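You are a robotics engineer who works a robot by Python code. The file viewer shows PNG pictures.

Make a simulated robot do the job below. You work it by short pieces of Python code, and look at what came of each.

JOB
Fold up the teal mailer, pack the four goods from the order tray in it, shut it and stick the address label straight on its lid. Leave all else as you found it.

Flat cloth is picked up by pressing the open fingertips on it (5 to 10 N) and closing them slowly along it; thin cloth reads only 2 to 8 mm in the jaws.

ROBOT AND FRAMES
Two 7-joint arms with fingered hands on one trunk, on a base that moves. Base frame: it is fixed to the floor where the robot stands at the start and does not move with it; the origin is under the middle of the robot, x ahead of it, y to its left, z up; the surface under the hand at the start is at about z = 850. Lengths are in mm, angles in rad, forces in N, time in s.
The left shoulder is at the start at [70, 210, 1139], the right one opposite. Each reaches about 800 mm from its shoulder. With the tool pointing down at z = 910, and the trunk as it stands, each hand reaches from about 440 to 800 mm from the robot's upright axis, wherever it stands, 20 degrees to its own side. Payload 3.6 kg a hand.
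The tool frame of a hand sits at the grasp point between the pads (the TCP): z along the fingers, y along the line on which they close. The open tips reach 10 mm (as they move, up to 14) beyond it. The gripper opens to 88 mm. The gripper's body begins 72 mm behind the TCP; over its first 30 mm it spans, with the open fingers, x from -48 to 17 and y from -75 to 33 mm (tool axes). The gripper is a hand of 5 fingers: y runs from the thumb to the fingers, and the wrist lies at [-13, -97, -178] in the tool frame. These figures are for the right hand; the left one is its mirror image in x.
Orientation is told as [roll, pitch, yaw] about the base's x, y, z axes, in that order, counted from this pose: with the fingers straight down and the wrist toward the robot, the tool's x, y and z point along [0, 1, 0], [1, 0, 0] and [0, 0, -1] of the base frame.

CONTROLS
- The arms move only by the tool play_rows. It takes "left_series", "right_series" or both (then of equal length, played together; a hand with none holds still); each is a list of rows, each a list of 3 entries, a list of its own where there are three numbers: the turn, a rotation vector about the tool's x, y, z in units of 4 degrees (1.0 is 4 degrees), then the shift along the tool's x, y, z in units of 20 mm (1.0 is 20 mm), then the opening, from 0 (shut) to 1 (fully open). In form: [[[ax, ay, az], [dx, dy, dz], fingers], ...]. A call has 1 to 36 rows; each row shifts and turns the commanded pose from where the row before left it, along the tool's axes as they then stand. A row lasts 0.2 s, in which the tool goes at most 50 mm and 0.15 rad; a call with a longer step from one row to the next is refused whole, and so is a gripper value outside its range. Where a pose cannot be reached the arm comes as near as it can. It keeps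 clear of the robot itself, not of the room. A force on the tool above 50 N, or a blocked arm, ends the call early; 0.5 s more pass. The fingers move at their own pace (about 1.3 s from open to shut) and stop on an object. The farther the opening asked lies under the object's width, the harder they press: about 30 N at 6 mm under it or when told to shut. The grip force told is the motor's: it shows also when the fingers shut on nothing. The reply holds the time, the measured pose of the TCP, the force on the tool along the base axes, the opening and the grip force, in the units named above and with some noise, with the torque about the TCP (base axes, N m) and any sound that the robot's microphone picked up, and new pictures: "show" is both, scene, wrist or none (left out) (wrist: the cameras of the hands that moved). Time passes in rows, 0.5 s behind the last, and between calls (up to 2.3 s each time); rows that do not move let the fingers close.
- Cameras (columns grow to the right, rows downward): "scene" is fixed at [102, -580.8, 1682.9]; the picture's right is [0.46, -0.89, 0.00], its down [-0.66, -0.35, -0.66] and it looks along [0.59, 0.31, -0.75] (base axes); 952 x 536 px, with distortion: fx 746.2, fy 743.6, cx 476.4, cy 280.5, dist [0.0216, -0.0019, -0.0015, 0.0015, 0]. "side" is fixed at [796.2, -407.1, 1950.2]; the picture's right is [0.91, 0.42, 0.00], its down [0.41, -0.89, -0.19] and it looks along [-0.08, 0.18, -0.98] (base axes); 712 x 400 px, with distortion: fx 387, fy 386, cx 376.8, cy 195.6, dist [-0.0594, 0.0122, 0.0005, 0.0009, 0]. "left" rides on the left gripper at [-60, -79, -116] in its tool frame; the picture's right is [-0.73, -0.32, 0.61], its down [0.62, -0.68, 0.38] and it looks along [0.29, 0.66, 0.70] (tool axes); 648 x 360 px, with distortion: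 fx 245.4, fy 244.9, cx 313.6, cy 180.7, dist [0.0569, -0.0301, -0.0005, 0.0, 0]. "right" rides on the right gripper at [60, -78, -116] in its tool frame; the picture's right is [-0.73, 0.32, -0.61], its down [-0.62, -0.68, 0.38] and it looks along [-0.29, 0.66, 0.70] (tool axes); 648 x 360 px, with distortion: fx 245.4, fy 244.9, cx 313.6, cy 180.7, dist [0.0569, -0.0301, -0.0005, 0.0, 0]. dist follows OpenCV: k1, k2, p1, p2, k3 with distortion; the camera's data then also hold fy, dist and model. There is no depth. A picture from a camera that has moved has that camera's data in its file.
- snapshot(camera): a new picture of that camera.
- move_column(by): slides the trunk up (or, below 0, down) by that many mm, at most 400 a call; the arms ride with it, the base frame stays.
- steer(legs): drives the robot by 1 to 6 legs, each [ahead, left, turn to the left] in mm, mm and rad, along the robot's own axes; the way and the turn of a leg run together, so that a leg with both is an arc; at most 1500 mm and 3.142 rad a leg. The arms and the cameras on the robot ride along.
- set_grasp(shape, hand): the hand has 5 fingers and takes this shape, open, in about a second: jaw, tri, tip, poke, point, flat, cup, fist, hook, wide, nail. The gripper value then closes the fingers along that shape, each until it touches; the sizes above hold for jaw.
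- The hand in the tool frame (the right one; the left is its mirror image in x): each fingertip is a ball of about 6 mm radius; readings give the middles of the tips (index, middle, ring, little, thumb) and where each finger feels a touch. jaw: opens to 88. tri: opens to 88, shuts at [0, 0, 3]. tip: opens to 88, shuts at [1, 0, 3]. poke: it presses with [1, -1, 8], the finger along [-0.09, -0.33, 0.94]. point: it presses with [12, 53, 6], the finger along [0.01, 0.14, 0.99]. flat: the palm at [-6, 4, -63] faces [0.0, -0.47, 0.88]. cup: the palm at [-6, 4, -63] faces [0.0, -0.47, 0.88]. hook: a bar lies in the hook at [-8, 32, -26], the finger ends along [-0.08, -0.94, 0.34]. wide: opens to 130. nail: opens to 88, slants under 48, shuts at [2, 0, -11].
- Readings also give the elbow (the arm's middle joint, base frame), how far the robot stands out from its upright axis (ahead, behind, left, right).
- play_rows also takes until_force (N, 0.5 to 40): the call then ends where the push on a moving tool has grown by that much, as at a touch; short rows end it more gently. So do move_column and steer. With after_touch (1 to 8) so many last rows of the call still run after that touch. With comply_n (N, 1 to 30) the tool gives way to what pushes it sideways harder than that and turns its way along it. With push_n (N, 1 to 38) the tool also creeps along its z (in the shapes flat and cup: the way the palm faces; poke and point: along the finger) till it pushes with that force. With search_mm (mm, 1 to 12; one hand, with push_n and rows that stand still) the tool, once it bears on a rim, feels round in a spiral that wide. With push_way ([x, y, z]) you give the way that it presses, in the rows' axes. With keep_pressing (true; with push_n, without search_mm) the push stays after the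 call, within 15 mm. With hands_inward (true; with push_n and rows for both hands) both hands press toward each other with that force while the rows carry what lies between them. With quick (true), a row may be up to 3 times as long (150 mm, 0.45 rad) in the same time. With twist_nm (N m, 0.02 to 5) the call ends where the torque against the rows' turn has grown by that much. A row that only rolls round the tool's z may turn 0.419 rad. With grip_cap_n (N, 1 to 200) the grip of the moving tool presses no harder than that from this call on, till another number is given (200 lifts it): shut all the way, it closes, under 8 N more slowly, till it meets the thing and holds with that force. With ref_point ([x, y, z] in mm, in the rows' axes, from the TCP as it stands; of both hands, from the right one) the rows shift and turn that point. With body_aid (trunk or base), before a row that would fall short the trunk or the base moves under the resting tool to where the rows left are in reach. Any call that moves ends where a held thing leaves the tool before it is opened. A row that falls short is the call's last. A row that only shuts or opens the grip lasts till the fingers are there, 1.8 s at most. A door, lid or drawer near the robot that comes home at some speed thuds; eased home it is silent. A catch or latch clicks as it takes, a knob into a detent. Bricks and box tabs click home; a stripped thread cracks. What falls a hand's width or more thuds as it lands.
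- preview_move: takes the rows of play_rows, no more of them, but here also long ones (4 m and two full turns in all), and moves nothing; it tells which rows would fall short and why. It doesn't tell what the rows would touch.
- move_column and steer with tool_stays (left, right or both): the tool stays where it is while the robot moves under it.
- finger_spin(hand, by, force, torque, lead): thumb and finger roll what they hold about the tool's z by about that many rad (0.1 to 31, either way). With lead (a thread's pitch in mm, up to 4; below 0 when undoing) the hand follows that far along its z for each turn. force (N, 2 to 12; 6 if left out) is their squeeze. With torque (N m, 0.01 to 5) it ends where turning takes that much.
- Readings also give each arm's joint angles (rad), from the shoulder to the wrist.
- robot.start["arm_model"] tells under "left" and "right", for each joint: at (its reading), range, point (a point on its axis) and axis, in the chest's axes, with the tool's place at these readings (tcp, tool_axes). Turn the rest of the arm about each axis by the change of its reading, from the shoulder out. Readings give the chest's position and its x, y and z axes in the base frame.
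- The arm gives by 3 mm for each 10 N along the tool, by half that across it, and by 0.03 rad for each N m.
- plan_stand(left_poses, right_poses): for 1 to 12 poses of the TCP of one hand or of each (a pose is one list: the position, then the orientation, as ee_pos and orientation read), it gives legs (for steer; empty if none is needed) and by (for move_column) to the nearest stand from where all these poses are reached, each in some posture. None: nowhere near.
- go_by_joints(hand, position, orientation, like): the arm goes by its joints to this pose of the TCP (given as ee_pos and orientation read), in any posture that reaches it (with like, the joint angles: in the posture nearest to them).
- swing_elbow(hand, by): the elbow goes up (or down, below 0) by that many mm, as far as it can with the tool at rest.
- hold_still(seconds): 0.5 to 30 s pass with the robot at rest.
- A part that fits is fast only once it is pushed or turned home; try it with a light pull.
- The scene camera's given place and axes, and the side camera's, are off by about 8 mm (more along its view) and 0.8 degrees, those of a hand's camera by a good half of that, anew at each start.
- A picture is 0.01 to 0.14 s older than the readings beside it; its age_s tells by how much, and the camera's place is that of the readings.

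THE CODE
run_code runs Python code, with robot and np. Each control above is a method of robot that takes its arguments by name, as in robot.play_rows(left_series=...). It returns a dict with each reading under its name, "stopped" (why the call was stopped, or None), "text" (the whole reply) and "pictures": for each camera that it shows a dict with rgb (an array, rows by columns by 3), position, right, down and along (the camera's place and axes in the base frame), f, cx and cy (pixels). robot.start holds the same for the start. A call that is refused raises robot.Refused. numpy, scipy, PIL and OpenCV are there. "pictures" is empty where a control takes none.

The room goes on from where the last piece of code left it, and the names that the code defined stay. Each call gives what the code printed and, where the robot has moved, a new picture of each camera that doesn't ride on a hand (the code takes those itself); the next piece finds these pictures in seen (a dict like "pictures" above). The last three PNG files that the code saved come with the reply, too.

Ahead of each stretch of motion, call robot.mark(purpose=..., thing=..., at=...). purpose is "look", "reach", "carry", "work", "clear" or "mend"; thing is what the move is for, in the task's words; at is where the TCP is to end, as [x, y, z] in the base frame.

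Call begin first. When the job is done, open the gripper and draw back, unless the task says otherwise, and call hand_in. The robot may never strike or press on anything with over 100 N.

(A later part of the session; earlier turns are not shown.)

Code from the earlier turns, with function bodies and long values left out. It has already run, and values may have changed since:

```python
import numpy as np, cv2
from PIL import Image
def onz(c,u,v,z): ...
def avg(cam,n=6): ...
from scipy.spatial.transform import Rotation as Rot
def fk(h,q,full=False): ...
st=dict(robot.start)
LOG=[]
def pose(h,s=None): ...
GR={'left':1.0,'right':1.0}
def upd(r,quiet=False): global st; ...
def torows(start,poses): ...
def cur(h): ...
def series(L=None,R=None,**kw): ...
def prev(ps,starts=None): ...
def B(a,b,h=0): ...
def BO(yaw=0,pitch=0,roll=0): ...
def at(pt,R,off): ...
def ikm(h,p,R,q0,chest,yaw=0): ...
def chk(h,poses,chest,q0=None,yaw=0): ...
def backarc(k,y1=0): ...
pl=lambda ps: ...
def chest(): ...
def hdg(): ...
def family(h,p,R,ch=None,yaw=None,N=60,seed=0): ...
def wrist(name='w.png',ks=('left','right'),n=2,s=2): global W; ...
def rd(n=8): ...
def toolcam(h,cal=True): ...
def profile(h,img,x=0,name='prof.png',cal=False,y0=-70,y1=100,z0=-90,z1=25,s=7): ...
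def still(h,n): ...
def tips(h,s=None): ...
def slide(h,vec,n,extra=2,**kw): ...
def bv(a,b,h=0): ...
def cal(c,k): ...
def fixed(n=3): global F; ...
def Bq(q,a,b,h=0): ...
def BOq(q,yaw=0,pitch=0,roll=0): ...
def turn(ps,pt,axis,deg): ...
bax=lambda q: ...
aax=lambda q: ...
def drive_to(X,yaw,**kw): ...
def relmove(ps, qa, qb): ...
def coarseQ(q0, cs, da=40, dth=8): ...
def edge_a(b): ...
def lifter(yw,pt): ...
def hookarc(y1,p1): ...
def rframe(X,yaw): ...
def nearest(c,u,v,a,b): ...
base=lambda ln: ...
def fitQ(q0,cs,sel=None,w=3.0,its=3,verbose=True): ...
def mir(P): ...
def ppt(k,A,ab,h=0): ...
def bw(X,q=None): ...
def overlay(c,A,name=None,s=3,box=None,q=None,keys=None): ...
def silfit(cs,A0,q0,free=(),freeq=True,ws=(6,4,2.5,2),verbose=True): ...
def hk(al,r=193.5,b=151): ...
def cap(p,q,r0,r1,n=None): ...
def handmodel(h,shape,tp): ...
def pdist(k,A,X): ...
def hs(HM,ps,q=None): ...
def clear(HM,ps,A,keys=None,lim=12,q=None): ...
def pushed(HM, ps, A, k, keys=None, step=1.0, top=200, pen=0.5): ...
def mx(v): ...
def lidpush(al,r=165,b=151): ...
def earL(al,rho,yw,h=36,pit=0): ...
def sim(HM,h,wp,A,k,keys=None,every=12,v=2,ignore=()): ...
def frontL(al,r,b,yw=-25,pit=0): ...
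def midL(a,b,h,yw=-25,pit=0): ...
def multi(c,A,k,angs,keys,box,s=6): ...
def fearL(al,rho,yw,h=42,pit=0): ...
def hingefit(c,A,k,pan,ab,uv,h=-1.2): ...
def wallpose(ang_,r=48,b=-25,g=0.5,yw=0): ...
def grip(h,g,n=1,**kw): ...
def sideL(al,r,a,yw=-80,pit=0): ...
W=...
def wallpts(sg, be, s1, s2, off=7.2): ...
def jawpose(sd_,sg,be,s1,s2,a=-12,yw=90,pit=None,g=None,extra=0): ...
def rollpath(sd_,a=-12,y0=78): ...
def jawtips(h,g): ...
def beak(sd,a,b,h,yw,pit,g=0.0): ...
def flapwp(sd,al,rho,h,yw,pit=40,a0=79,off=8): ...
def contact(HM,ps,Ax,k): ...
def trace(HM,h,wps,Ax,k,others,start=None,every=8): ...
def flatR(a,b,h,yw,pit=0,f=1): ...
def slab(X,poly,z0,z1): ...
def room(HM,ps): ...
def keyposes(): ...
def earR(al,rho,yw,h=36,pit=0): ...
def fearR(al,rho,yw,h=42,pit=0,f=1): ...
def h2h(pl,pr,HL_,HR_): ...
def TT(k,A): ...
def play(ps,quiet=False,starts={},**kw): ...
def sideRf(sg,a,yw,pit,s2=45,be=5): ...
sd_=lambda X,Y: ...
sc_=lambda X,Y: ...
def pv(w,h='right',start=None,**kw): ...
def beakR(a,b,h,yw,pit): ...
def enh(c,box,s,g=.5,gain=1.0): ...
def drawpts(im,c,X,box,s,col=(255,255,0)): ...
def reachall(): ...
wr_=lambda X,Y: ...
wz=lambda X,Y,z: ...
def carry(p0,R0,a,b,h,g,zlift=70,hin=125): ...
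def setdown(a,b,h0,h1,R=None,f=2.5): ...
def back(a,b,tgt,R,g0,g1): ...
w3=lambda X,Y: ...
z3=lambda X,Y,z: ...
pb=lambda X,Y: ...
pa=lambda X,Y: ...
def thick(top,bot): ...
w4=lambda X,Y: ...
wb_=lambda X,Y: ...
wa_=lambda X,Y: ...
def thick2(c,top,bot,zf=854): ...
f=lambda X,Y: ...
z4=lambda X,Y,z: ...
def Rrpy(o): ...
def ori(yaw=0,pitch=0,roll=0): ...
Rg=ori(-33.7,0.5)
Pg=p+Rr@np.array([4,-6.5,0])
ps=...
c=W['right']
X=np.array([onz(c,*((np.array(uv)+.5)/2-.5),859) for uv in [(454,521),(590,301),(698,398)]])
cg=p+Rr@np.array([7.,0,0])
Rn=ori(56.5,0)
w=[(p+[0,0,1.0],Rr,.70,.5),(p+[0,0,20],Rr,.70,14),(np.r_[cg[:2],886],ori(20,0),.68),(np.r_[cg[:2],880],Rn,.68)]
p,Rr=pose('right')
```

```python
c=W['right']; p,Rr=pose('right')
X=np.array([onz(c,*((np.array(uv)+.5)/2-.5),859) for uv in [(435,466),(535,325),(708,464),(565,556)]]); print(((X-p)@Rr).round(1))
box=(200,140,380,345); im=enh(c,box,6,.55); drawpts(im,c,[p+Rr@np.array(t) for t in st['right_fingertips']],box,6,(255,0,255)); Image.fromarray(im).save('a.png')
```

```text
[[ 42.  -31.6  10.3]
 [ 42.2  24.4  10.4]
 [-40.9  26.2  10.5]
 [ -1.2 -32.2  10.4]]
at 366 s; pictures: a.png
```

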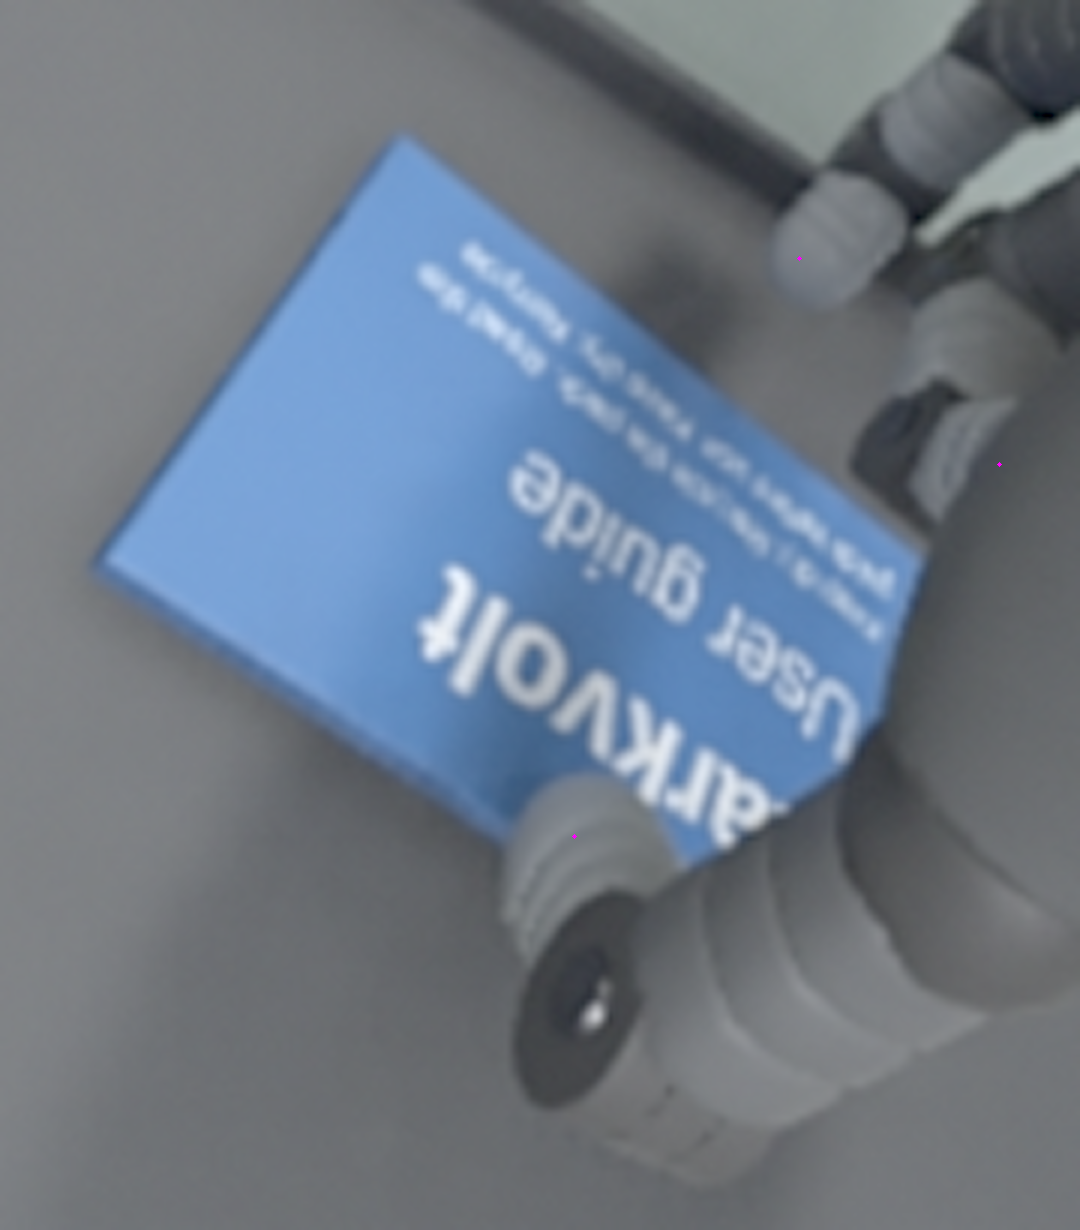

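```python
Rn=ori(56.7,0.8); Pn=p+Rr@np.array([0,-4.8,0])
ps=[(np.r_[(p+(Pn-p)*s)[:2],z],Rn,.66) for s,z in ((.7,867),(1,864),(1,861),(1,858.5),(1,856.5),(1,855),(1,853.5),(1,852))]
r=play({'right':ps},until_force=3)
print(st['right_fingertips']); print(np.round(tips('right'),1)[:,2]+852.4); wrist('w.png',ks=('right',))
```

```text
t 368.5 stopped: None
  L [639.8, 297.9, 1021.8] box [-88.7 215.1 169.4] rpy [  0.1 -13.9 -20.7] F [-0.1, 0.8, 1.0] w 39.1 g 0.1
  R [506.0, -591.7, 865.8] box [-180.3 -679.9   13.4] rpy [-1.3  0.7 55.9] F [0.3, 0.1, 0.1] w 58.0 g 0.0
   | right joints allow a turn about the tool's z of: [0.873, 0.0]
   | stops so far: 1, the hardest at 52 N
[[-0.2, 35.0, -5.0], [-6.8, -2.5, -38.6], [-21.0, -5.9, -46.0], [-30.6, -7.1, -52.4], [0.0, -36.3, -5.2]]
[870.4 904.6 912.3 919.  871.4]
at 368 s; pictures: scene, side, w.png
```

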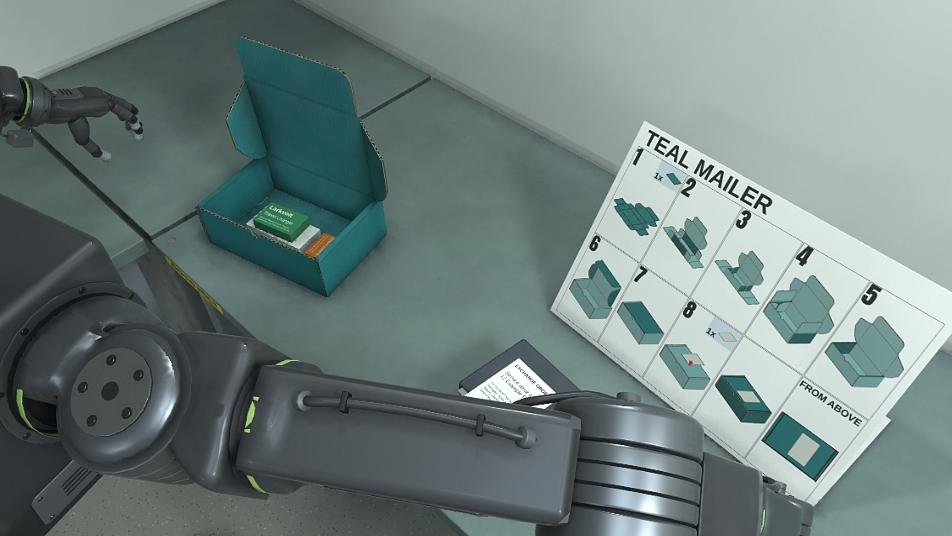

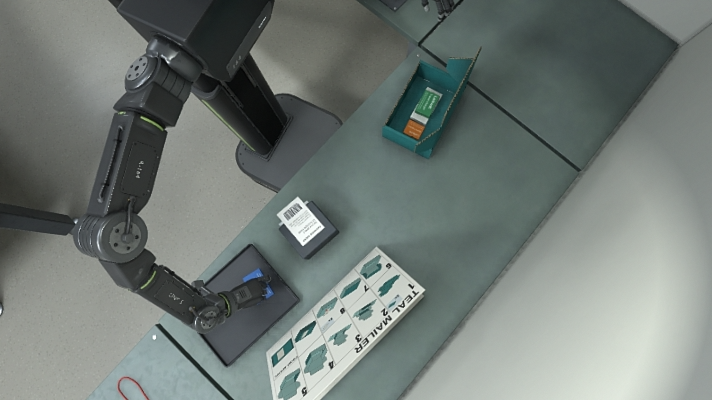

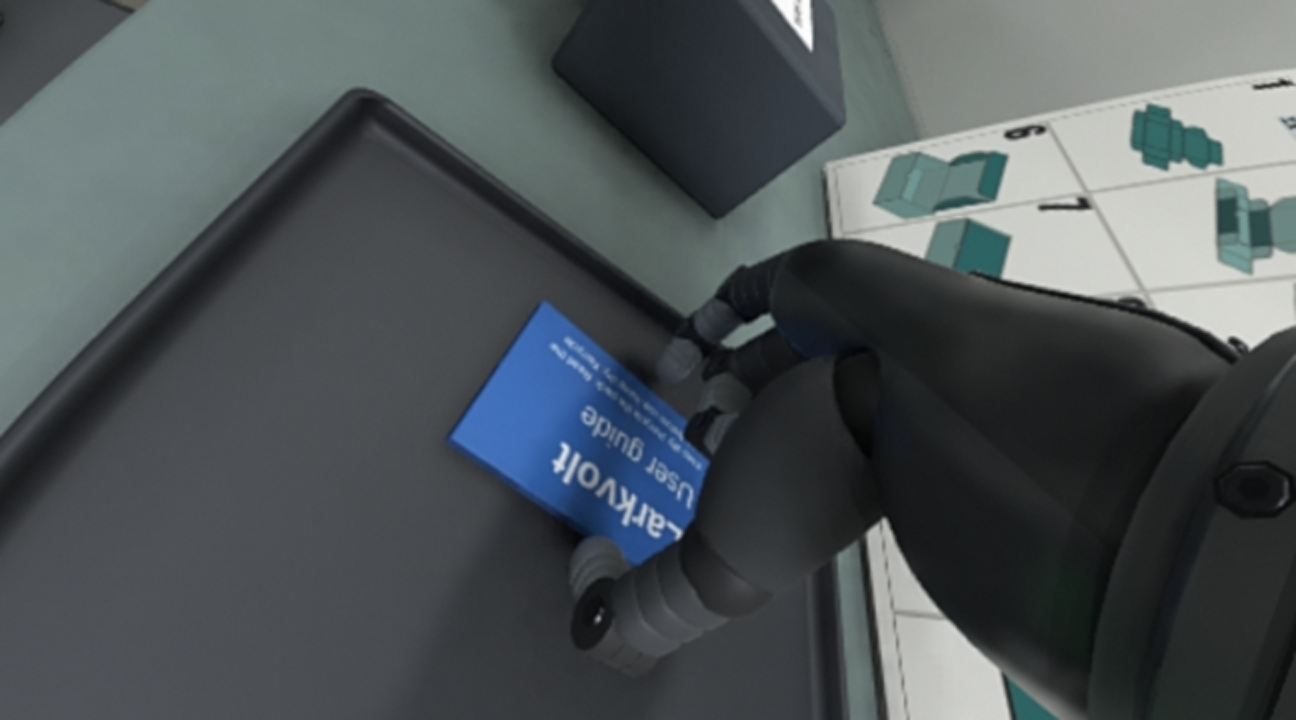

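```python
print(st['text'])
am=robot.start['arm_model']['right']
print(am.keys() if isinstance(am,dict) else am)
js=am['joints'] if 'joints' in am else None
print([j['range'] for j in js] if js else am)
r=robot.preview_move(right_series=[[[0,0,0],[0,0,0],.66]]); print(r['text'])
```

```text
time_s: 368.5
left_ee_pos: [639.8, 297.9, 1021.8]
left_orientation: [0.002, -0.242, -0.362]
left_force: [-0.1, 0.8, 1.0]
left_ft_torque: [-0.03, 0.01, 0.0]
left_grip_width: 39.1
left_grasp_force: 0.1
left_shape: jaw
left_fingertips: [[-5.6, 26.2, 2.9], [9.8, 26.1, 3.6], [23.4, 25.5, -0.2], [34.6, 27.7, -10.5], [0.0, -25.8, 1.7]]
left_joint angles: [0.934, 1.665, -1.302, 2.126, 1.07, -0.368, 0.429]
left_elbow: [265.0, 469.7, 1272.7]
right_ee_pos: [506.0, -591.7, 865.8]
right_orientation: [-0.023, 0.012, 0.975]
right_force: [0.3, 0.1, 0.1]
right_ft_torque: [0.05, 0.01, -0.02]
right_grip_width: 58.0
right_grasp_force: 0.0
right_shape: nail
right_fingertips: [[-0.2, 35.0, -5.0], [-6.8, -2.5, -38.6], [-21.0, -5.9, -46.0], [-30.6, -7.1, -52.4], [0.0, -36.3, -5.2]]
right_joint angles: [-1.145, 1.854, 0.002, 1.25, 0.147, 0.827, 0.829]
right_elbow: [323.1, -558.1, 1274.9]
right joints allow a turn about the tool's z of: [0.873, 0.0]
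trunk travel left (down, up): [-803.0, 137.0]
robot x, y, heading: [175.2, -46.0, -0.03]
stands out: [504.0, 267.0, 581.0, 673.0]
chest position: [177.3, -47.7, 1265.9]
chest axes: [[0.9996, -0.0279, -0.0015], [0.0279, 0.9996, 0.0004], [0.0015, -0.0004, 1.0]]
stops so far: 1, the hardest at 52 N
dict_keys(['at', 'range', 'point', 'axis', 'slides', 'tcp', 'tool_axes'])
{'at': [0.50108, 2.04396, -0.07959, 2.17206, 1.85145, -1.12364, 0.55362], 'range': [[-1.15192, 2.96706], [-0.40143, 2.56563], [-2.56563, 2.56563], [0.03491, 2.51327], [-2.86234, 2.86234], [-1.41372, 1.41372], [-3.00197, 3.00197]], 'point': [[67.5, -141.3, 0.4], [67.5, -209.2, 0.5], [47.2, -291.1, 37.3], [26.4, -483.2, 135.4], [117.4, -461.0, 163.0], [290.2, -367.2, 186.6], [323.5, -367.2, 142.8]], 'axis': [[0.0, -1.0, 0.0009], [-0.8759, -0.0005, -0.4824], [-0.2198, -0.8898, 0.4], [-0.3584, 0.455, 0.8152], [0.8725, 0.4738, 0.1192], [0.4183, -0.8505, 0.3189], [0.605, -0.001, -0.7963]], 'slides': [False, False, False, False, False, False, False], 'tcp': [387.8, -354.8, 9.1], 'tool_axes': [[0.0005, 1.0, -0.0009], [1.0, -0.0005, 0.0039], [0.0039, -0.0009, -1.0]]}
every row is in reach
right fingertips at the last pose, as now bent (base frame): [[526.0, -563.0, 870.0], [510.0, -598.0, 904.0], [520.0, -608.0, 911.0], [528.0, -614.0, 918.0], [487.0, -622.0, 871.0]]
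at 368 s; pictures: scene, side
```

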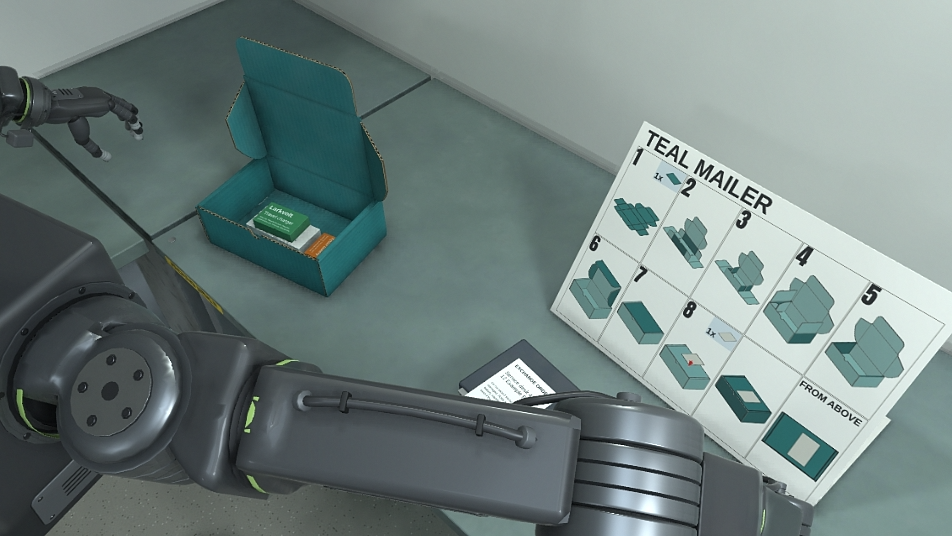

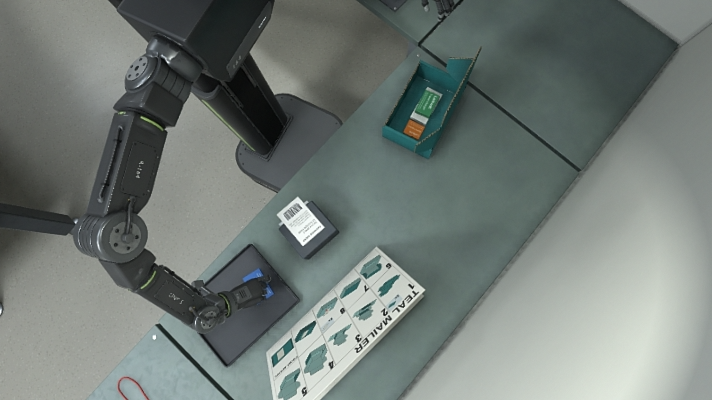

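```python
p,Rr=pose('right'); g=.66
Pn3=np.r_[Pn[:2],851]
r=pv([(Pn3,Rn,g)],v=4); print(r['text'])
def carryg(g): return [(Pn3+[0,0,25],Rn,g,14),(Pn3+[6,10,75],Rn,g,22),(np.array([590,-475,985.]),ori(40,5),g),(np.array([655,-260,995.]),ori(16,8),g),(B(-28,-40,125),BO(0,5),g),(B(0,24,110),BO(0,1),g,24),(B(3,26,35),BO(0,1),g,22)]
r=pv(carryg(g)); print(r['text'])
```

```text
6 right hand would fall short: row 3, 4 (row 3: joint 1 at its end (1 is at the shoulder); short by 4.0 mm and 0.017 rad; another posture of the arm reaches the last pose; with body_aid the robot looks for a place from which the rows are in reach)
right hand would fall short: row 3, 4 (row 3: joint 1 at its end (1 is at the shoulder); short by 4.0 mm and 0.017 rad; another posture of the arm reaches the last pose; with body_aid the robot looks for a place from which the rows are in reach)
right fingertips at the last pose, as now bent (base frame): [[526.0, -560.0, 856.0], [511.0, -596.0, 889.0], [521.0, -606.0, 896.0], [529.0, -613.0, 902.0], [487.0, -619.0, 856.0]]
31 right hand would fall short: row 18, 19, 20, 21, 22, 23, 24, 25, 26, 27, 28, 29, 30, 31 (row 18: joint 1, 2 at its end (1 is at the shoulder); short by 27.0 mm and 0.035 rad; another posture of the arm reaches the last pose; with body_aid the robot looks for a place from which the rows are in reach)
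right hand would fall short: row 18, 19, 20, 21, 22, 23, 24, 25, 26, 27, 28, 29, 30, 31 (row 18: joint 1, 2 at its end (1 is at the shoulder); short by 27.0 mm and 0.035 rad; another posture of the arm reaches the last pose; with body_aid the robot looks for a place from which the rows are in reach)
right fingertips at the last pose, as now bent (base frame): [[756.0, 104.0, 895.0], [717.0, 98.0, 928.0], [714.0, 84.0, 935.0], [712.0, 74.0, 941.0], [685.0, 107.0, 894.0]]
at 368 s; pictures: scene, side
```

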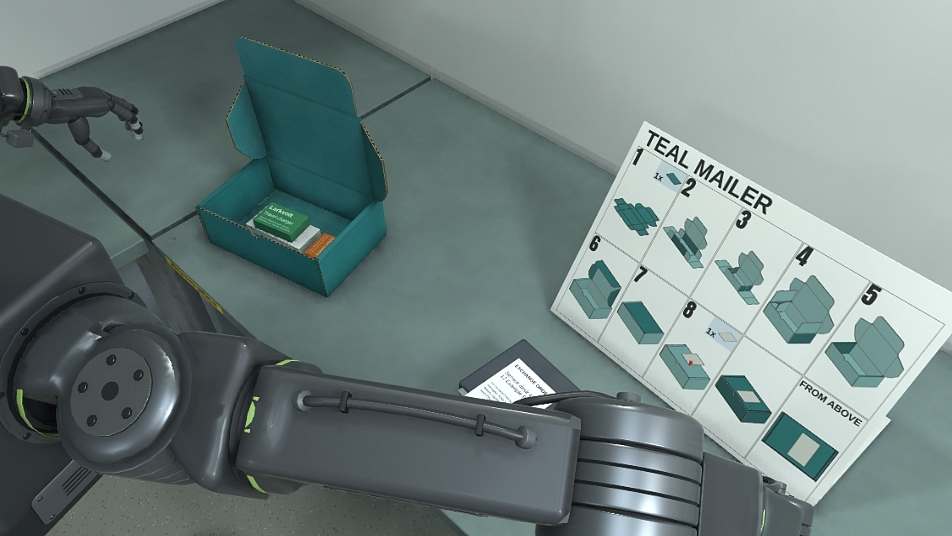

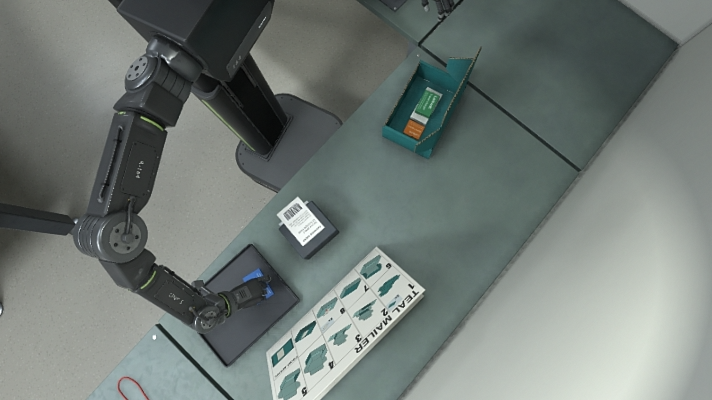

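```python
for e in LOG[-26:]:
    if 'right_joint angles' in e: print(e['time_s'],np.round(e['right_ee_pos']),round(np.degrees(e['right_orientation'][2])),e['right_joint angles'],e['right_elbow'],e['chest position'][2])
```

```text
300.2 [ 401. -671.  894.] -20 [1.541, 2.128, -2.122, 1.745, 1.52, -0.353, -0.07] [91.1, -528.2, 1231.7] 1241.5
307.9 [726. 110. 899.] -3 [1.237, -0.251, -1.71, 0.995, 0.658, -1.239, 1.504] [514.5, -162.7, 1145.7] 1245.4
309.4 [727. 109. 887.] -3 [1.206, -0.26, -1.698, 0.962, 0.628, -1.225, 1.491] [511.5, -159.6, 1138.5] 1244.0
316.7 [ 453. -606.  886.] 72 [1.686, 1.642, -2.328, 1.26, 2.48, -1.187, -2.079] [231.1, -571.4, 1225.3] 1246.4
318.1 [ 416. -595.  871.] 73 [1.646, 1.738, -2.332, 1.368, 2.435, -1.121, -2.112] [201.1, -562.6, 1228.4] 1250.6
319.7 [ 416. -593.  864.] 72 [1.583, 1.702, -2.335, 1.346, 2.519, -1.091, -2.164] [213.5, -565.3, 1232.2] 1252.3
320.9 [ 416. -593.  865.] 72 [1.585, 1.695, -2.344, 1.332, 2.538, -1.101, -2.178] [213.3, -563.7, 1232.4] 1252.3
322.2 [ 416. -592.  882.] 72 [1.585, 1.752, -2.253, 1.381, 2.449, -1.147, -2.101] [196.6, -564.2, 1236.0] 1252.3
329.3 [716.  24. 886.] -2 [1.381, 0.009, -1.955, 1.377, 0.717, -1.18, 1.74] [542.6, -244.1, 1182.0] 1251.2
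331.2 [718.  23. 867.] -2 [1.354, -0.01, -1.988, 1.328, 0.703, -1.141, 1.754] [538.4, -238.8, 1173.2] 1250.0
333.4 [690.  -2. 970.] -3 [1.604, 0.136, -1.944, 1.721, 0.815, -1.309, 1.84] [548.3, -284.5, 1248.1] 1248.8
338.4 [ 520. -564.  902.] -34 [1.67, 1.808, -2.255, 2.025, 0.522, -0.754, 1.349] [184.1, -561.3, 1228.4] 1253.7
339.3 [ 520. -564.  902.] -34 [1.67, 1.808, -2.255, 2.025, 0.522, -0.754, 1.349] [184.1, -561.3, 1228.4] 1253.7
341.0 [ 520. -567.  873.] -34 [1.587, 1.723, -2.3, 1.946, 0.396, -0.663, 1.522] [204.5, -565.4, 1235.7] 1256.7
343.2 [ 519. -567.  860.] -34 [1.555, 1.669, -2.349, 1.916, 0.26, -0.649, 1.696] [222.7, -564.9, 1241.0] 1259.2
345.1 [ 520. -567.  864.] -34 [1.555, 1.677, -2.337, 1.923, 0.274, -0.653, 1.676] [220.1, -567.9, 1240.4] 1259.2
346.8 [ 519. -566.  873.] -34 [1.52, 1.696, -2.279, 1.941, 0.309, -0.661, 1.634] [209.6, -566.6, 1243.4] 1261.9
349.5 [ 520. -581.  861.] -34 [1.456, 1.655, -2.258, 1.857, 0.3, -0.588, 1.663] [226.4, -566.1, 1246.6] 1265.4
351.7 [ 520. -581.  864.] -34 [1.454, 1.656, -2.255, 1.862, 0.293, -0.592, 1.669] [225.3, -565.0, 1245.7] 1263.6
353.8 [ 520. -582.  872.] -34 [1.45, 1.686, -2.217, 1.887, 0.349, -0.604, 1.595] [218.4, -569.6, 1247.1] 1264.3
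356.4 [ 516. -574.  860.] -34 [1.436, 1.658, -2.248, 1.887, 0.271, -0.609, 1.693] [224.1, -567.6, 1245.7] 1264.3
359.6 [ 505. -592.  862.] -33 [1.419, 1.703, -2.231, 1.854, 0.286, -0.545, 1.644] [212.1, -565.5, 1249.9] 1264.0
364.1 [ 507. -589.  879.] 56 [-1.105, 1.958, -0.168, 1.258, 0.354, 0.894, 0.73] [344.8, -548.7, 1290.4] 1266.9
365.0 [ 507. -589.  879.] 56 [-1.103, 1.96, -0.168, 1.258, 0.354, 0.894, 0.73] [344.8, -548.7, 1290.4] 1266.9
366.4 [ 509. -585.  869.] 57 [-1.164, 1.96, -0.115, 1.251, 0.36, 0.876, 0.714] [348.1, -549.4, 1286.0] 1266.9
368.5 [ 506. -592.  866.] 56 [-1.145, 1.854, 0.002, 1.25, 0.147, 0.827, 0.829] [323.1, -558.1, 1274.9] 1265.9
at 368 s; pictures: none, as the robot has not moved
```

```python
def jac(h,q):
    P_,Rt,pts,axs=fk(h,q,True)
    return np.vstack([np.cross(axs,P_-pts).T,300*axs.T]),P_,Rt,pts
def tochest(p,R,ch=None):
    Cx=np.array(st['chest axes']).T; ch=np.array(st['chest position']) if ch is None else ch
    return Cx.T@(p-ch),Cx.T@R
def solve(h,q,pc,Rc_,it=60):
    q=q.copy()
    for i in range(it):
        J,P_,Rt,pts=jac(h,q); e=np.r_[pc-P_,300*Rot.from_matrix(Rc_@Rt.T).as_rotvec()]
        if np.linalg.norm(e)<.05: break
        dq=J.T@np.linalg.solve(J@J.T+25*np.eye(6),e); q+=dq*min(1,.1/abs(dq).max())
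    return q,np.linalg.norm(e)
def selfm(h,q,p,R,sg,n=60,step=.08,ch=None):
    pc,Rc_=tochest(p,R,ch); q,_=solve(h,np.array(q,float),pc,Rc_); prevn=None; out=[]
    Cx=np.array(st['chest axes']).T; ch=np.array(st['chest position']) if ch is None else ch
    for i in range(n):
        J,P_,Rt,pts=jac(h,q); nv=np.linalg.svd(J)[2][-1]
        if prevn is None: nv*=sg*np.sign(nv[0])
        elif nv@prevn<0: nv=-nv
        prevn=nv; out.append((q.copy(),Cx@pts[3]+ch)); q,_=solve(h,q+step*nv,pc,Rc_)
    return out
q=st['right_joint angles']; p,Rr=pose('right')
for sg in (1,-1):
    print(sg)
    for qq,e in selfm('right',q,p,Rr,sg,70)[::5]: print(qq.round(2),e.round())
```

```text
1
[-1.17  1.86  0.02  1.24  0.15  0.83  0.83] [ 322. -555. 1274.]
[-1.19  1.98 -0.15  1.24  0.45  0.87  0.66] [ 353. -545. 1284.]
[-1.25  2.12 -0.29  1.24  0.74  0.95  0.5 ] [ 386. -529. 1288.]
[-1.35  2.26 -0.44  1.24  1.02  1.08  0.38] [ 420. -508. 1282.]
[-1.47  2.41 -0.59  1.24  1.28  1.23  0.31] [ 451. -482. 1265.]
[-1.6   2.54 -0.76  1.24  1.54  1.41  0.28] [ 475. -455. 1238.]
[-1.75  2.66 -0.93  1.24  1.78  1.59  0.29] [ 487. -430. 1202.]
[-1.91  2.74 -1.11  1.24  2.03  1.76  0.35] [ 488. -408. 1163.]
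[-2.08  2.8  -1.29  1.24  2.29  1.91  0.45] [ 477. -393. 1124.]
[-2.24  2.83 -1.47  1.24  2.56  2.01  0.58] [ 457. -386. 1089.]
[-2.39  2.84 -1.63  1.24  2.84  2.08  0.74] [ 431. -384. 1060.]
[-2.54  2.82 -1.8   1.24  3.13  2.1   0.91] [ 401. -388. 1038.]
[-2.68  2.77 -1.95  1.24  3.41  2.08  1.08] [ 367. -398. 1023.]
[-2.83  2.71 -2.11  1.24  3.7   2.02  1.24] [ 332. -413. 1016.]
-1
[-1.17  1.86  0.02  1.24  0.15  0.83  0.83] [ 322. -555. 1274.]
[-1.23  1.75  0.24  1.24 -0.11  0.83  0.98] [ 297. -561. 1260.]
[-1.41  1.68  0.52  1.24 -0.28  0.84  1.08] [ 282. -563. 1249.]
[-1.65  1.65  0.82  1.24 -0.36  0.86  1.13] [ 275. -564. 1243.]
[-1.92  1.64  1.11  1.24 -0.42  0.87  1.16] [ 270. -564. 1238.]
[-2.18  1.63  1.41  1.24 -0.46  0.87  1.18] [ 267. -564. 1235.]
[-2.45  1.63  1.7   1.24 -0.49  0.88  1.2 ] [ 264. -564. 1232.]
[-2.72  1.64  1.99  1.24 -0.53  0.89  1.23] [ 261. -564. 1228.]
[-2.98  1.65  2.29  1.24 -0.58  0.9   1.25] [ 257. -563. 1224.]
[-3.23  1.68  2.59  1.24 -0.65  0.92  1.29] [ 251. -563. 1216.]
[-3.43  1.74  2.89  1.24 -0.79  0.97  1.36] [ 241. -560. 1201.]
[-3.5   1.87  3.14  1.24 -1.02  1.08  1.45] [ 227. -552. 1172.]
[-3.46  2.02  3.33  1.24 -1.28  1.23  1.53] [ 218. -536. 1134.]
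[-3.37  2.19  3.5   1.24 -1.53  1.41  1.56] [ 220. -514. 1095.]
at 368 s; pictures: none, as the robot has not moved
```

```python
for dz in (0,-30,-50,-70,-100):
    ch=np.array(st['chest position'])+[0,0,dz]
    o=selfm('right',q,Pn3,Rn,1,25,ch=ch)[::-1]+selfm('right',q,Pn3,Rn,-1,25,ch=ch)
    print(dz,[(round(x[0][0],2),round(x[0][1],2)) for x in o[::5]])
```

```text
0 [(np.float64(-1.67), np.float64(2.52)), (np.float64(-1.55), np.float64(2.39)), (np.float64(-1.45), np.float64(2.25)), (np.float64(-1.38), np.float64(2.11)), (np.float64(-1.35), np.float64(1.98)), (np.float64(-1.37), np.float64(1.89)), (np.float64(-1.48), np.float64(1.79)), (np.float64(-1.67), np.float64(1.73)), (np.float64(-1.9), np.float64(1.71)), (np.float64(-2.14), np.float64(1.69))]
-30 [(np.float64(-2.01), np.float64(1.62)), (np.float64(-1.74), np.float64(1.62)), (np.float64(-1.47), np.float64(1.64)), (np.float64(-1.23), np.float64(1.67)), (np.float64(-1.09), np.float64(1.76)), (np.float64(-1.07), np.float64(1.86)), (np.float64(-1.12), np.float64(1.99)), (np.float64(-1.2), np.float64(2.13)), (np.float64(-1.31), np.float64(2.27)), (np.float64(-1.43), np.float64(2.41))]
-50 [(np.float64(0.09), np.float64(1.57)), (np.float64(-0.19), np.float64(1.57)), (np.float64(-0.48), np.float64(1.57)), (np.float64(-0.7), np.float64(1.62)), (np.float64(-0.8), np.float64(1.76)), (np.float64(-0.88), np.float64(1.86)), (np.float64(-0.98), np.float64(2.0)), (np.float64(-1.09), np.float64(2.14)), (np.float64(-1.21), np.float64(2.28)), (np.float64(-1.35), np.float64(2.42))]
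-70 [(np.float64(0.53), np.float64(1.62)), (np.float64(0.24), np.float64(1.62)), (np.float64(-0.06), np.float64(1.64)), (np.float64(-0.35), np.float64(1.69)), (np.float64(-0.6), np.float64(1.79)), (np.float64(-0.73), np.float64(1.9)), (np.float64(-0.87), np.float64(2.03)), (np.float64(-1.0), np.float64(2.17)), (np.float64(-1.14), np.float64(2.31)), (np.float64(-1.29), np.float64(2.45))]
-100 [(np.float64(0.72), np.float64(1.67)), (np.float64(0.43), np.float64(1.68)), (np.float64(0.12), np.float64(1.71)), (np.float64(-0.17), np.float64(1.77)), (np.float64(-0.42), np.float64(1.87)), (np.float64(-0.57), np.float64(1.97)), (np.float64(-0.74), np.float64(2.09)), (np.float64(-0.89), np.float64(2.23)), (np.float64(-1.05), np.float64(2.36)), (np.float64(-1.22), np.float64(2.5))]
at 368 s; pictures: none, as the robot has not moved
```

```python
robot.mark(purpose='reach',thing='user guide',at=Pn3.round().tolist())
r=upd(robot.move_column(by=-60,tool_stays='both')); print(st['right_joint angles'],st['chest position'],st['left_joint angles'])
r=pv([(Pn3,Rn,.66)],v=4)
r=pv(carryg(.66))
def carryg2(g): return [(Pn3+[0,0,25],Rn,g,14),(Pn3+[0,0,65],ori(30,0),g,22),(np.array([545,-545,965.]),ori(0,3),g),(np.array([600,-470,990.]),ori(-8,5),g),(np.array([655,-260,995.]),ori(-4,8),g),(B(-28,-40,125),BO(0,5),g),(B(0,24,110),BO(0,1),g,24),(B(3,26,35),BO(0,1),g,22)]
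r=pv(carryg2(.66))
```

```text
t 369.9 stopped: None
  L [640.8, 297.6, 1023.7] box [-87.6 214.8 171.3] rpy [  0.1 -13.8 -20.7] F [-0.8, -0.3, -0.7] w 39.1 g 0.0
  R [506.1, -591.7, 865.7] box [-180.2 -679.8   13.3] rpy [-1.4  0.9 55.7] F [0.4, -0.2, 0.6] w 58.0 g 0.1
   | stops so far: 1, the hardest at 52 N
[-0.667, 1.941, -0.442, 1.393, 0.169, 0.845, 0.864] [176.9, -46.6, 1205.9] [0.962, 1.726, -1.136, 2.173, 1.33, -0.508, 0.276]
6 every row is in reach
31 right hand would fall short: row 19, 20, 21, 22, 23, 24, 25, 26, 27, 28, 29, 30, 31 (row 19: joint 1, 2 at its end (1 is at the shoulder); short by 23.0 mm and 0.017 rad; another posture of the arm reaches the last pose; with body_aid the robot looks for a place from which the rows are in reach)
36 every row is in reach
at 370 s; pictures: scene, side
```

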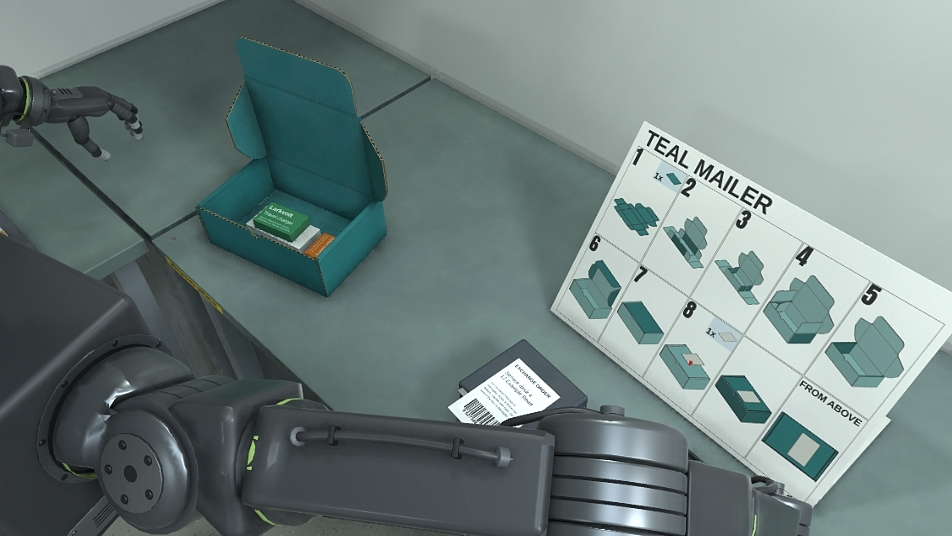

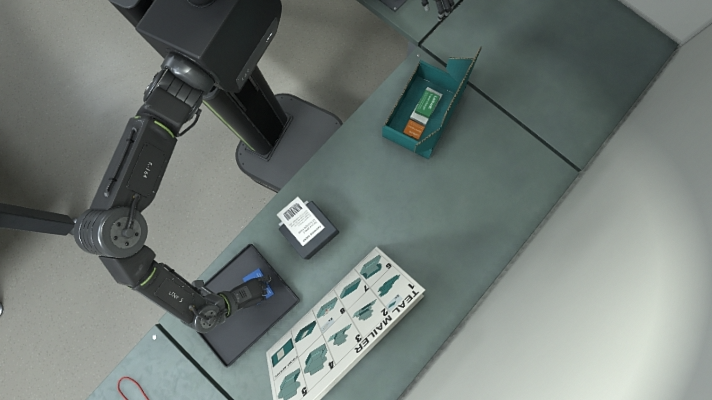

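```python
p,Rr=pose('right')
ps=[(np.r_[(p+(Pn-p)*s)[:2],z],turn_,.66) for s,z,turn_ in ((.8,864,Rn),(1,861.5,Rn),(1,859,Rn),(1,857,Rn),(1,855.5,Rn),(1,854,Rn),(1,852.5,Rn))]
r=play({'right':ps},until_force=3)
print(st['right_fingertips']); print(np.round(tips('right'),1)[:,2]+852.4); wrist('w.png',ks=('right',))
```

```text
t 371.8 stopped: stopped in row 7 (right hand): the force on the tool changed by as much as was asked; the commanded pose now lies on the row's line, as far along as the tool got
  L [639.5, 296.6, 1020.8] box [-88.9 213.8 168.4] rpy [  0.  -13.9 -20.7] F [0.7, 0.5, -0.2] w 39.1 g 0.1
  R [506.8, -590.7, 857.3] box [-179.5 -678.8    4.9] rpy [ 0.1 -1.  56.8] F [-0.8, 1.1, 3.6] w 58.2 g 0.0
   | right_touch: [-, -, -, -, [-3.0, -35.3, 1.6]]
   | right joints allow a turn about the tool's z of: [1.047, -0.524]
   | stops so far: 1, the hardest at 52 N
   | stopped in row 7 (right hand): the force on the tool changed by as much as was asked; the commanded pose now lies on the row's line, as far along as the tool got
[[-0.2, 35.0, -5.0], [-6.8, -2.5, -38.6], [-21.0, -5.9, -46.0], [-30.6, -7.1, -52.4], [0.7, -35.4, -5.0]]
[862.9 895.8 903.1 909.5 861.7]
at 372 s; pictures: scene, side, w.png
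```

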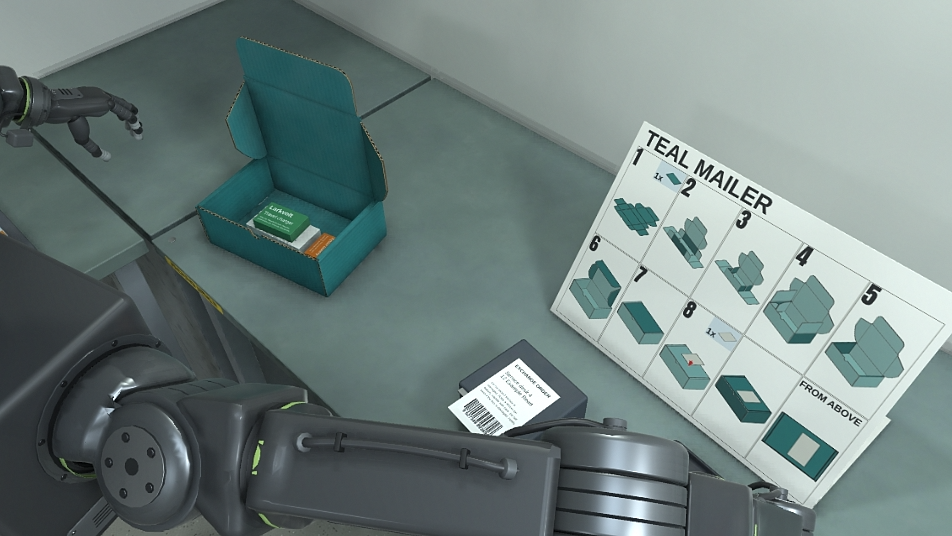

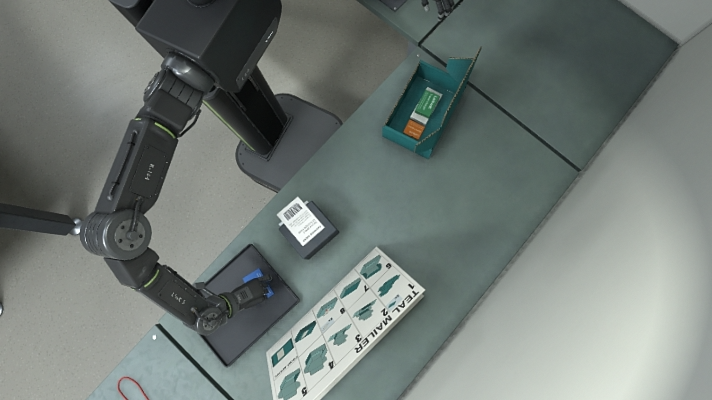

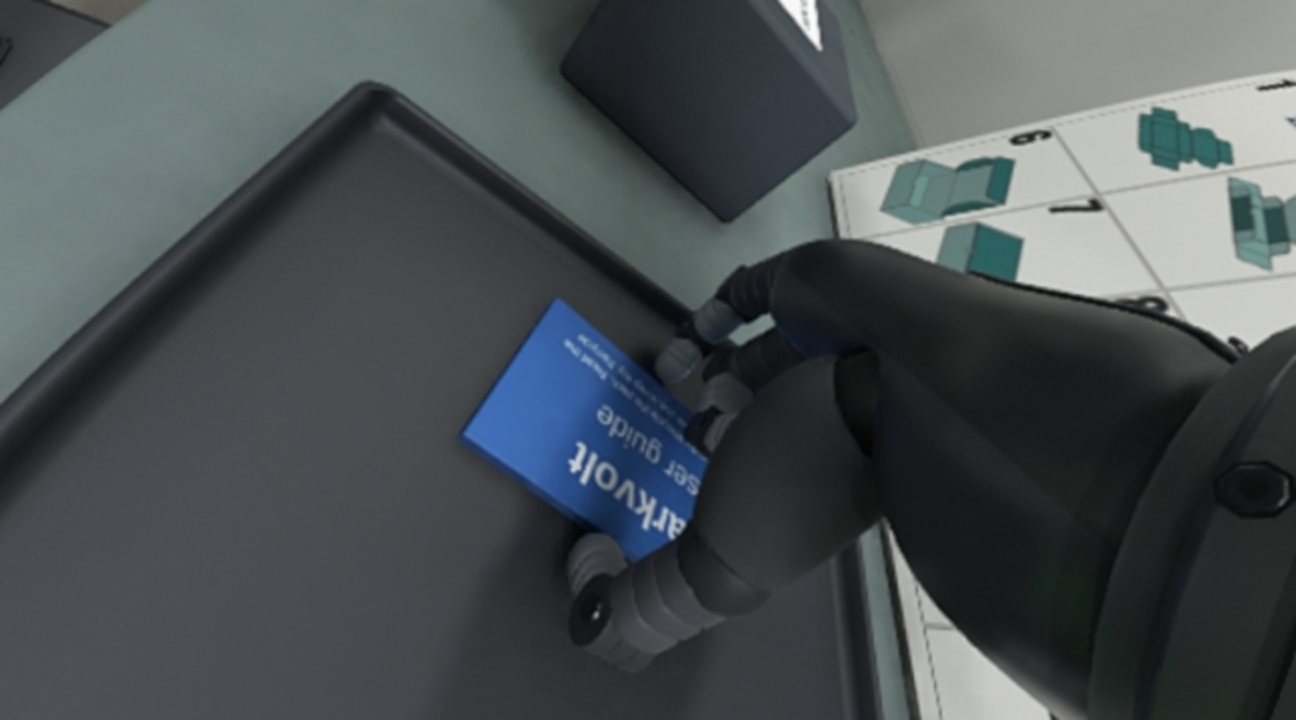

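```python
p,Rr=pose('right'); Rn=ori(56.8,0.4)
ps=[(p+[0,0,dz],Rn,g_) for dz,g_ in ((-.7,.62),(-2,.62),(-2,.62),(-2,.62),(-2.7,.58),(-3.8,.58),(-3.8,.58),(-3.8,.58))]
r=play({'right':ps},push_n=4,grip_cap_n=6)
print(st['right_fingertips']); print(np.round(tips('right'),1)[:,2]+852.4)
```

```text
t 373.6 stopped: None
  L [639.4, 296.5, 1020.9] box [-89.  213.7 168.5] rpy [  0.  -13.9 -20.7] F [0.0, -0.1, 0.1] w 39.1 g 0.1
  R [508.2, -589.7, 854.6] box [-178.2 -677.8    2.2] rpy [ 0.  -0.4 57. ] F [-0.4, 0.1, 1.6] w 54.8 g 5.4
   | left_mean force: [-0.1, 0.44, 0.06]
   | right_mean force: [0.0, -0.95, 3.79]
   | right_touch: [[-0.1, 27.1, -3.9], -, -, -, [-0.2, -27.8, -4.2]]
   | right joints allow a turn about the tool's z of: [1.047, -0.524]
   | stops so far: 1, the hardest at 52 N
[[-0.1, 30.2, -7.1], [-7.4, -3.2, -46.1], [-21.1, -4.2, -52.2], [-31.7, -5.6, -57.8], [0.2, -32.3, -6.8]]
[861.9 900.7 906.8 912.4 861.2]
at 374 s; pictures: scene, side
```

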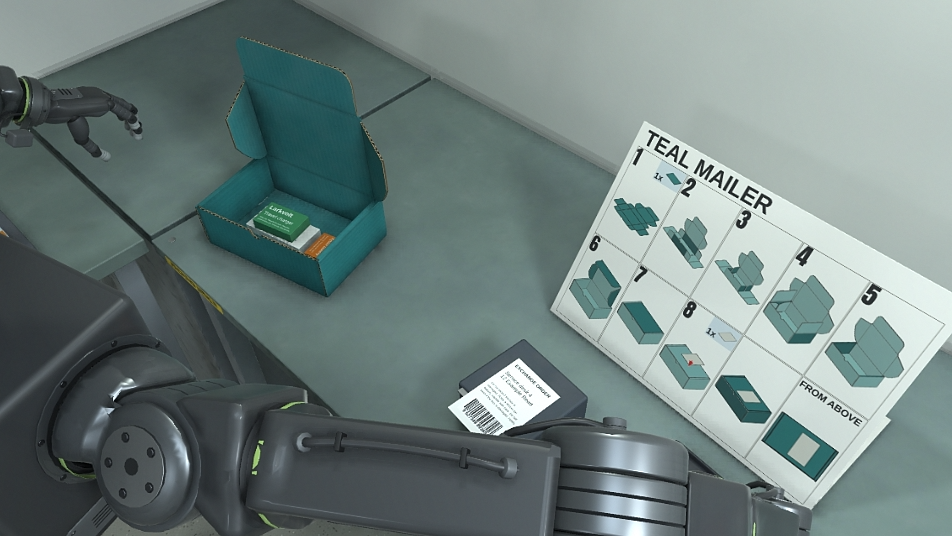

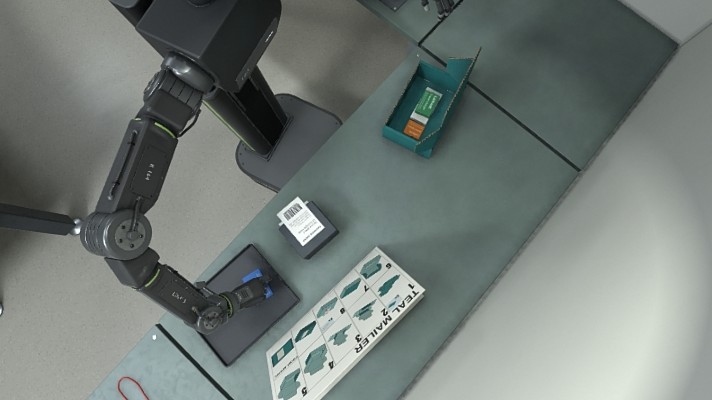

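```python
c=avg('right',3); p,Rr=pose('right')
X=np.array([onz(c,*((np.array(uv)+.5)/2-.5),858.6) for uv in [(461,437),(558,298)]])
Image.fromarray(enh(c,(200,130,380,345),6,.55)).save('a.png')
print(((X-p)@Rr).round(1))
cg=p+Rr@np.array([-1.,-.4,0]); cg[2]=858.6; print(cg)
Rt=ori(-33.2,0.5)
w=[(p+[0,0,1.5],Rr,.70,1.0),(p+[0,0,20],Rr,.80,14),(np.r_[cg[:2],882],ori(10,0),1.0),(np.r_[cg[:2],880],Rt,1.0)]
r=pv(w+[(np.r_[cg[:2],858],Rt,1)])
```

```text
[[ 44.7 -27.9  -4.2]
 [ 44.7  27.1  -3.8]]
[ 508.821 -590.58   858.6  ]
20 every row is in reach
at 374 s; pictures: scene, side, a.png
```

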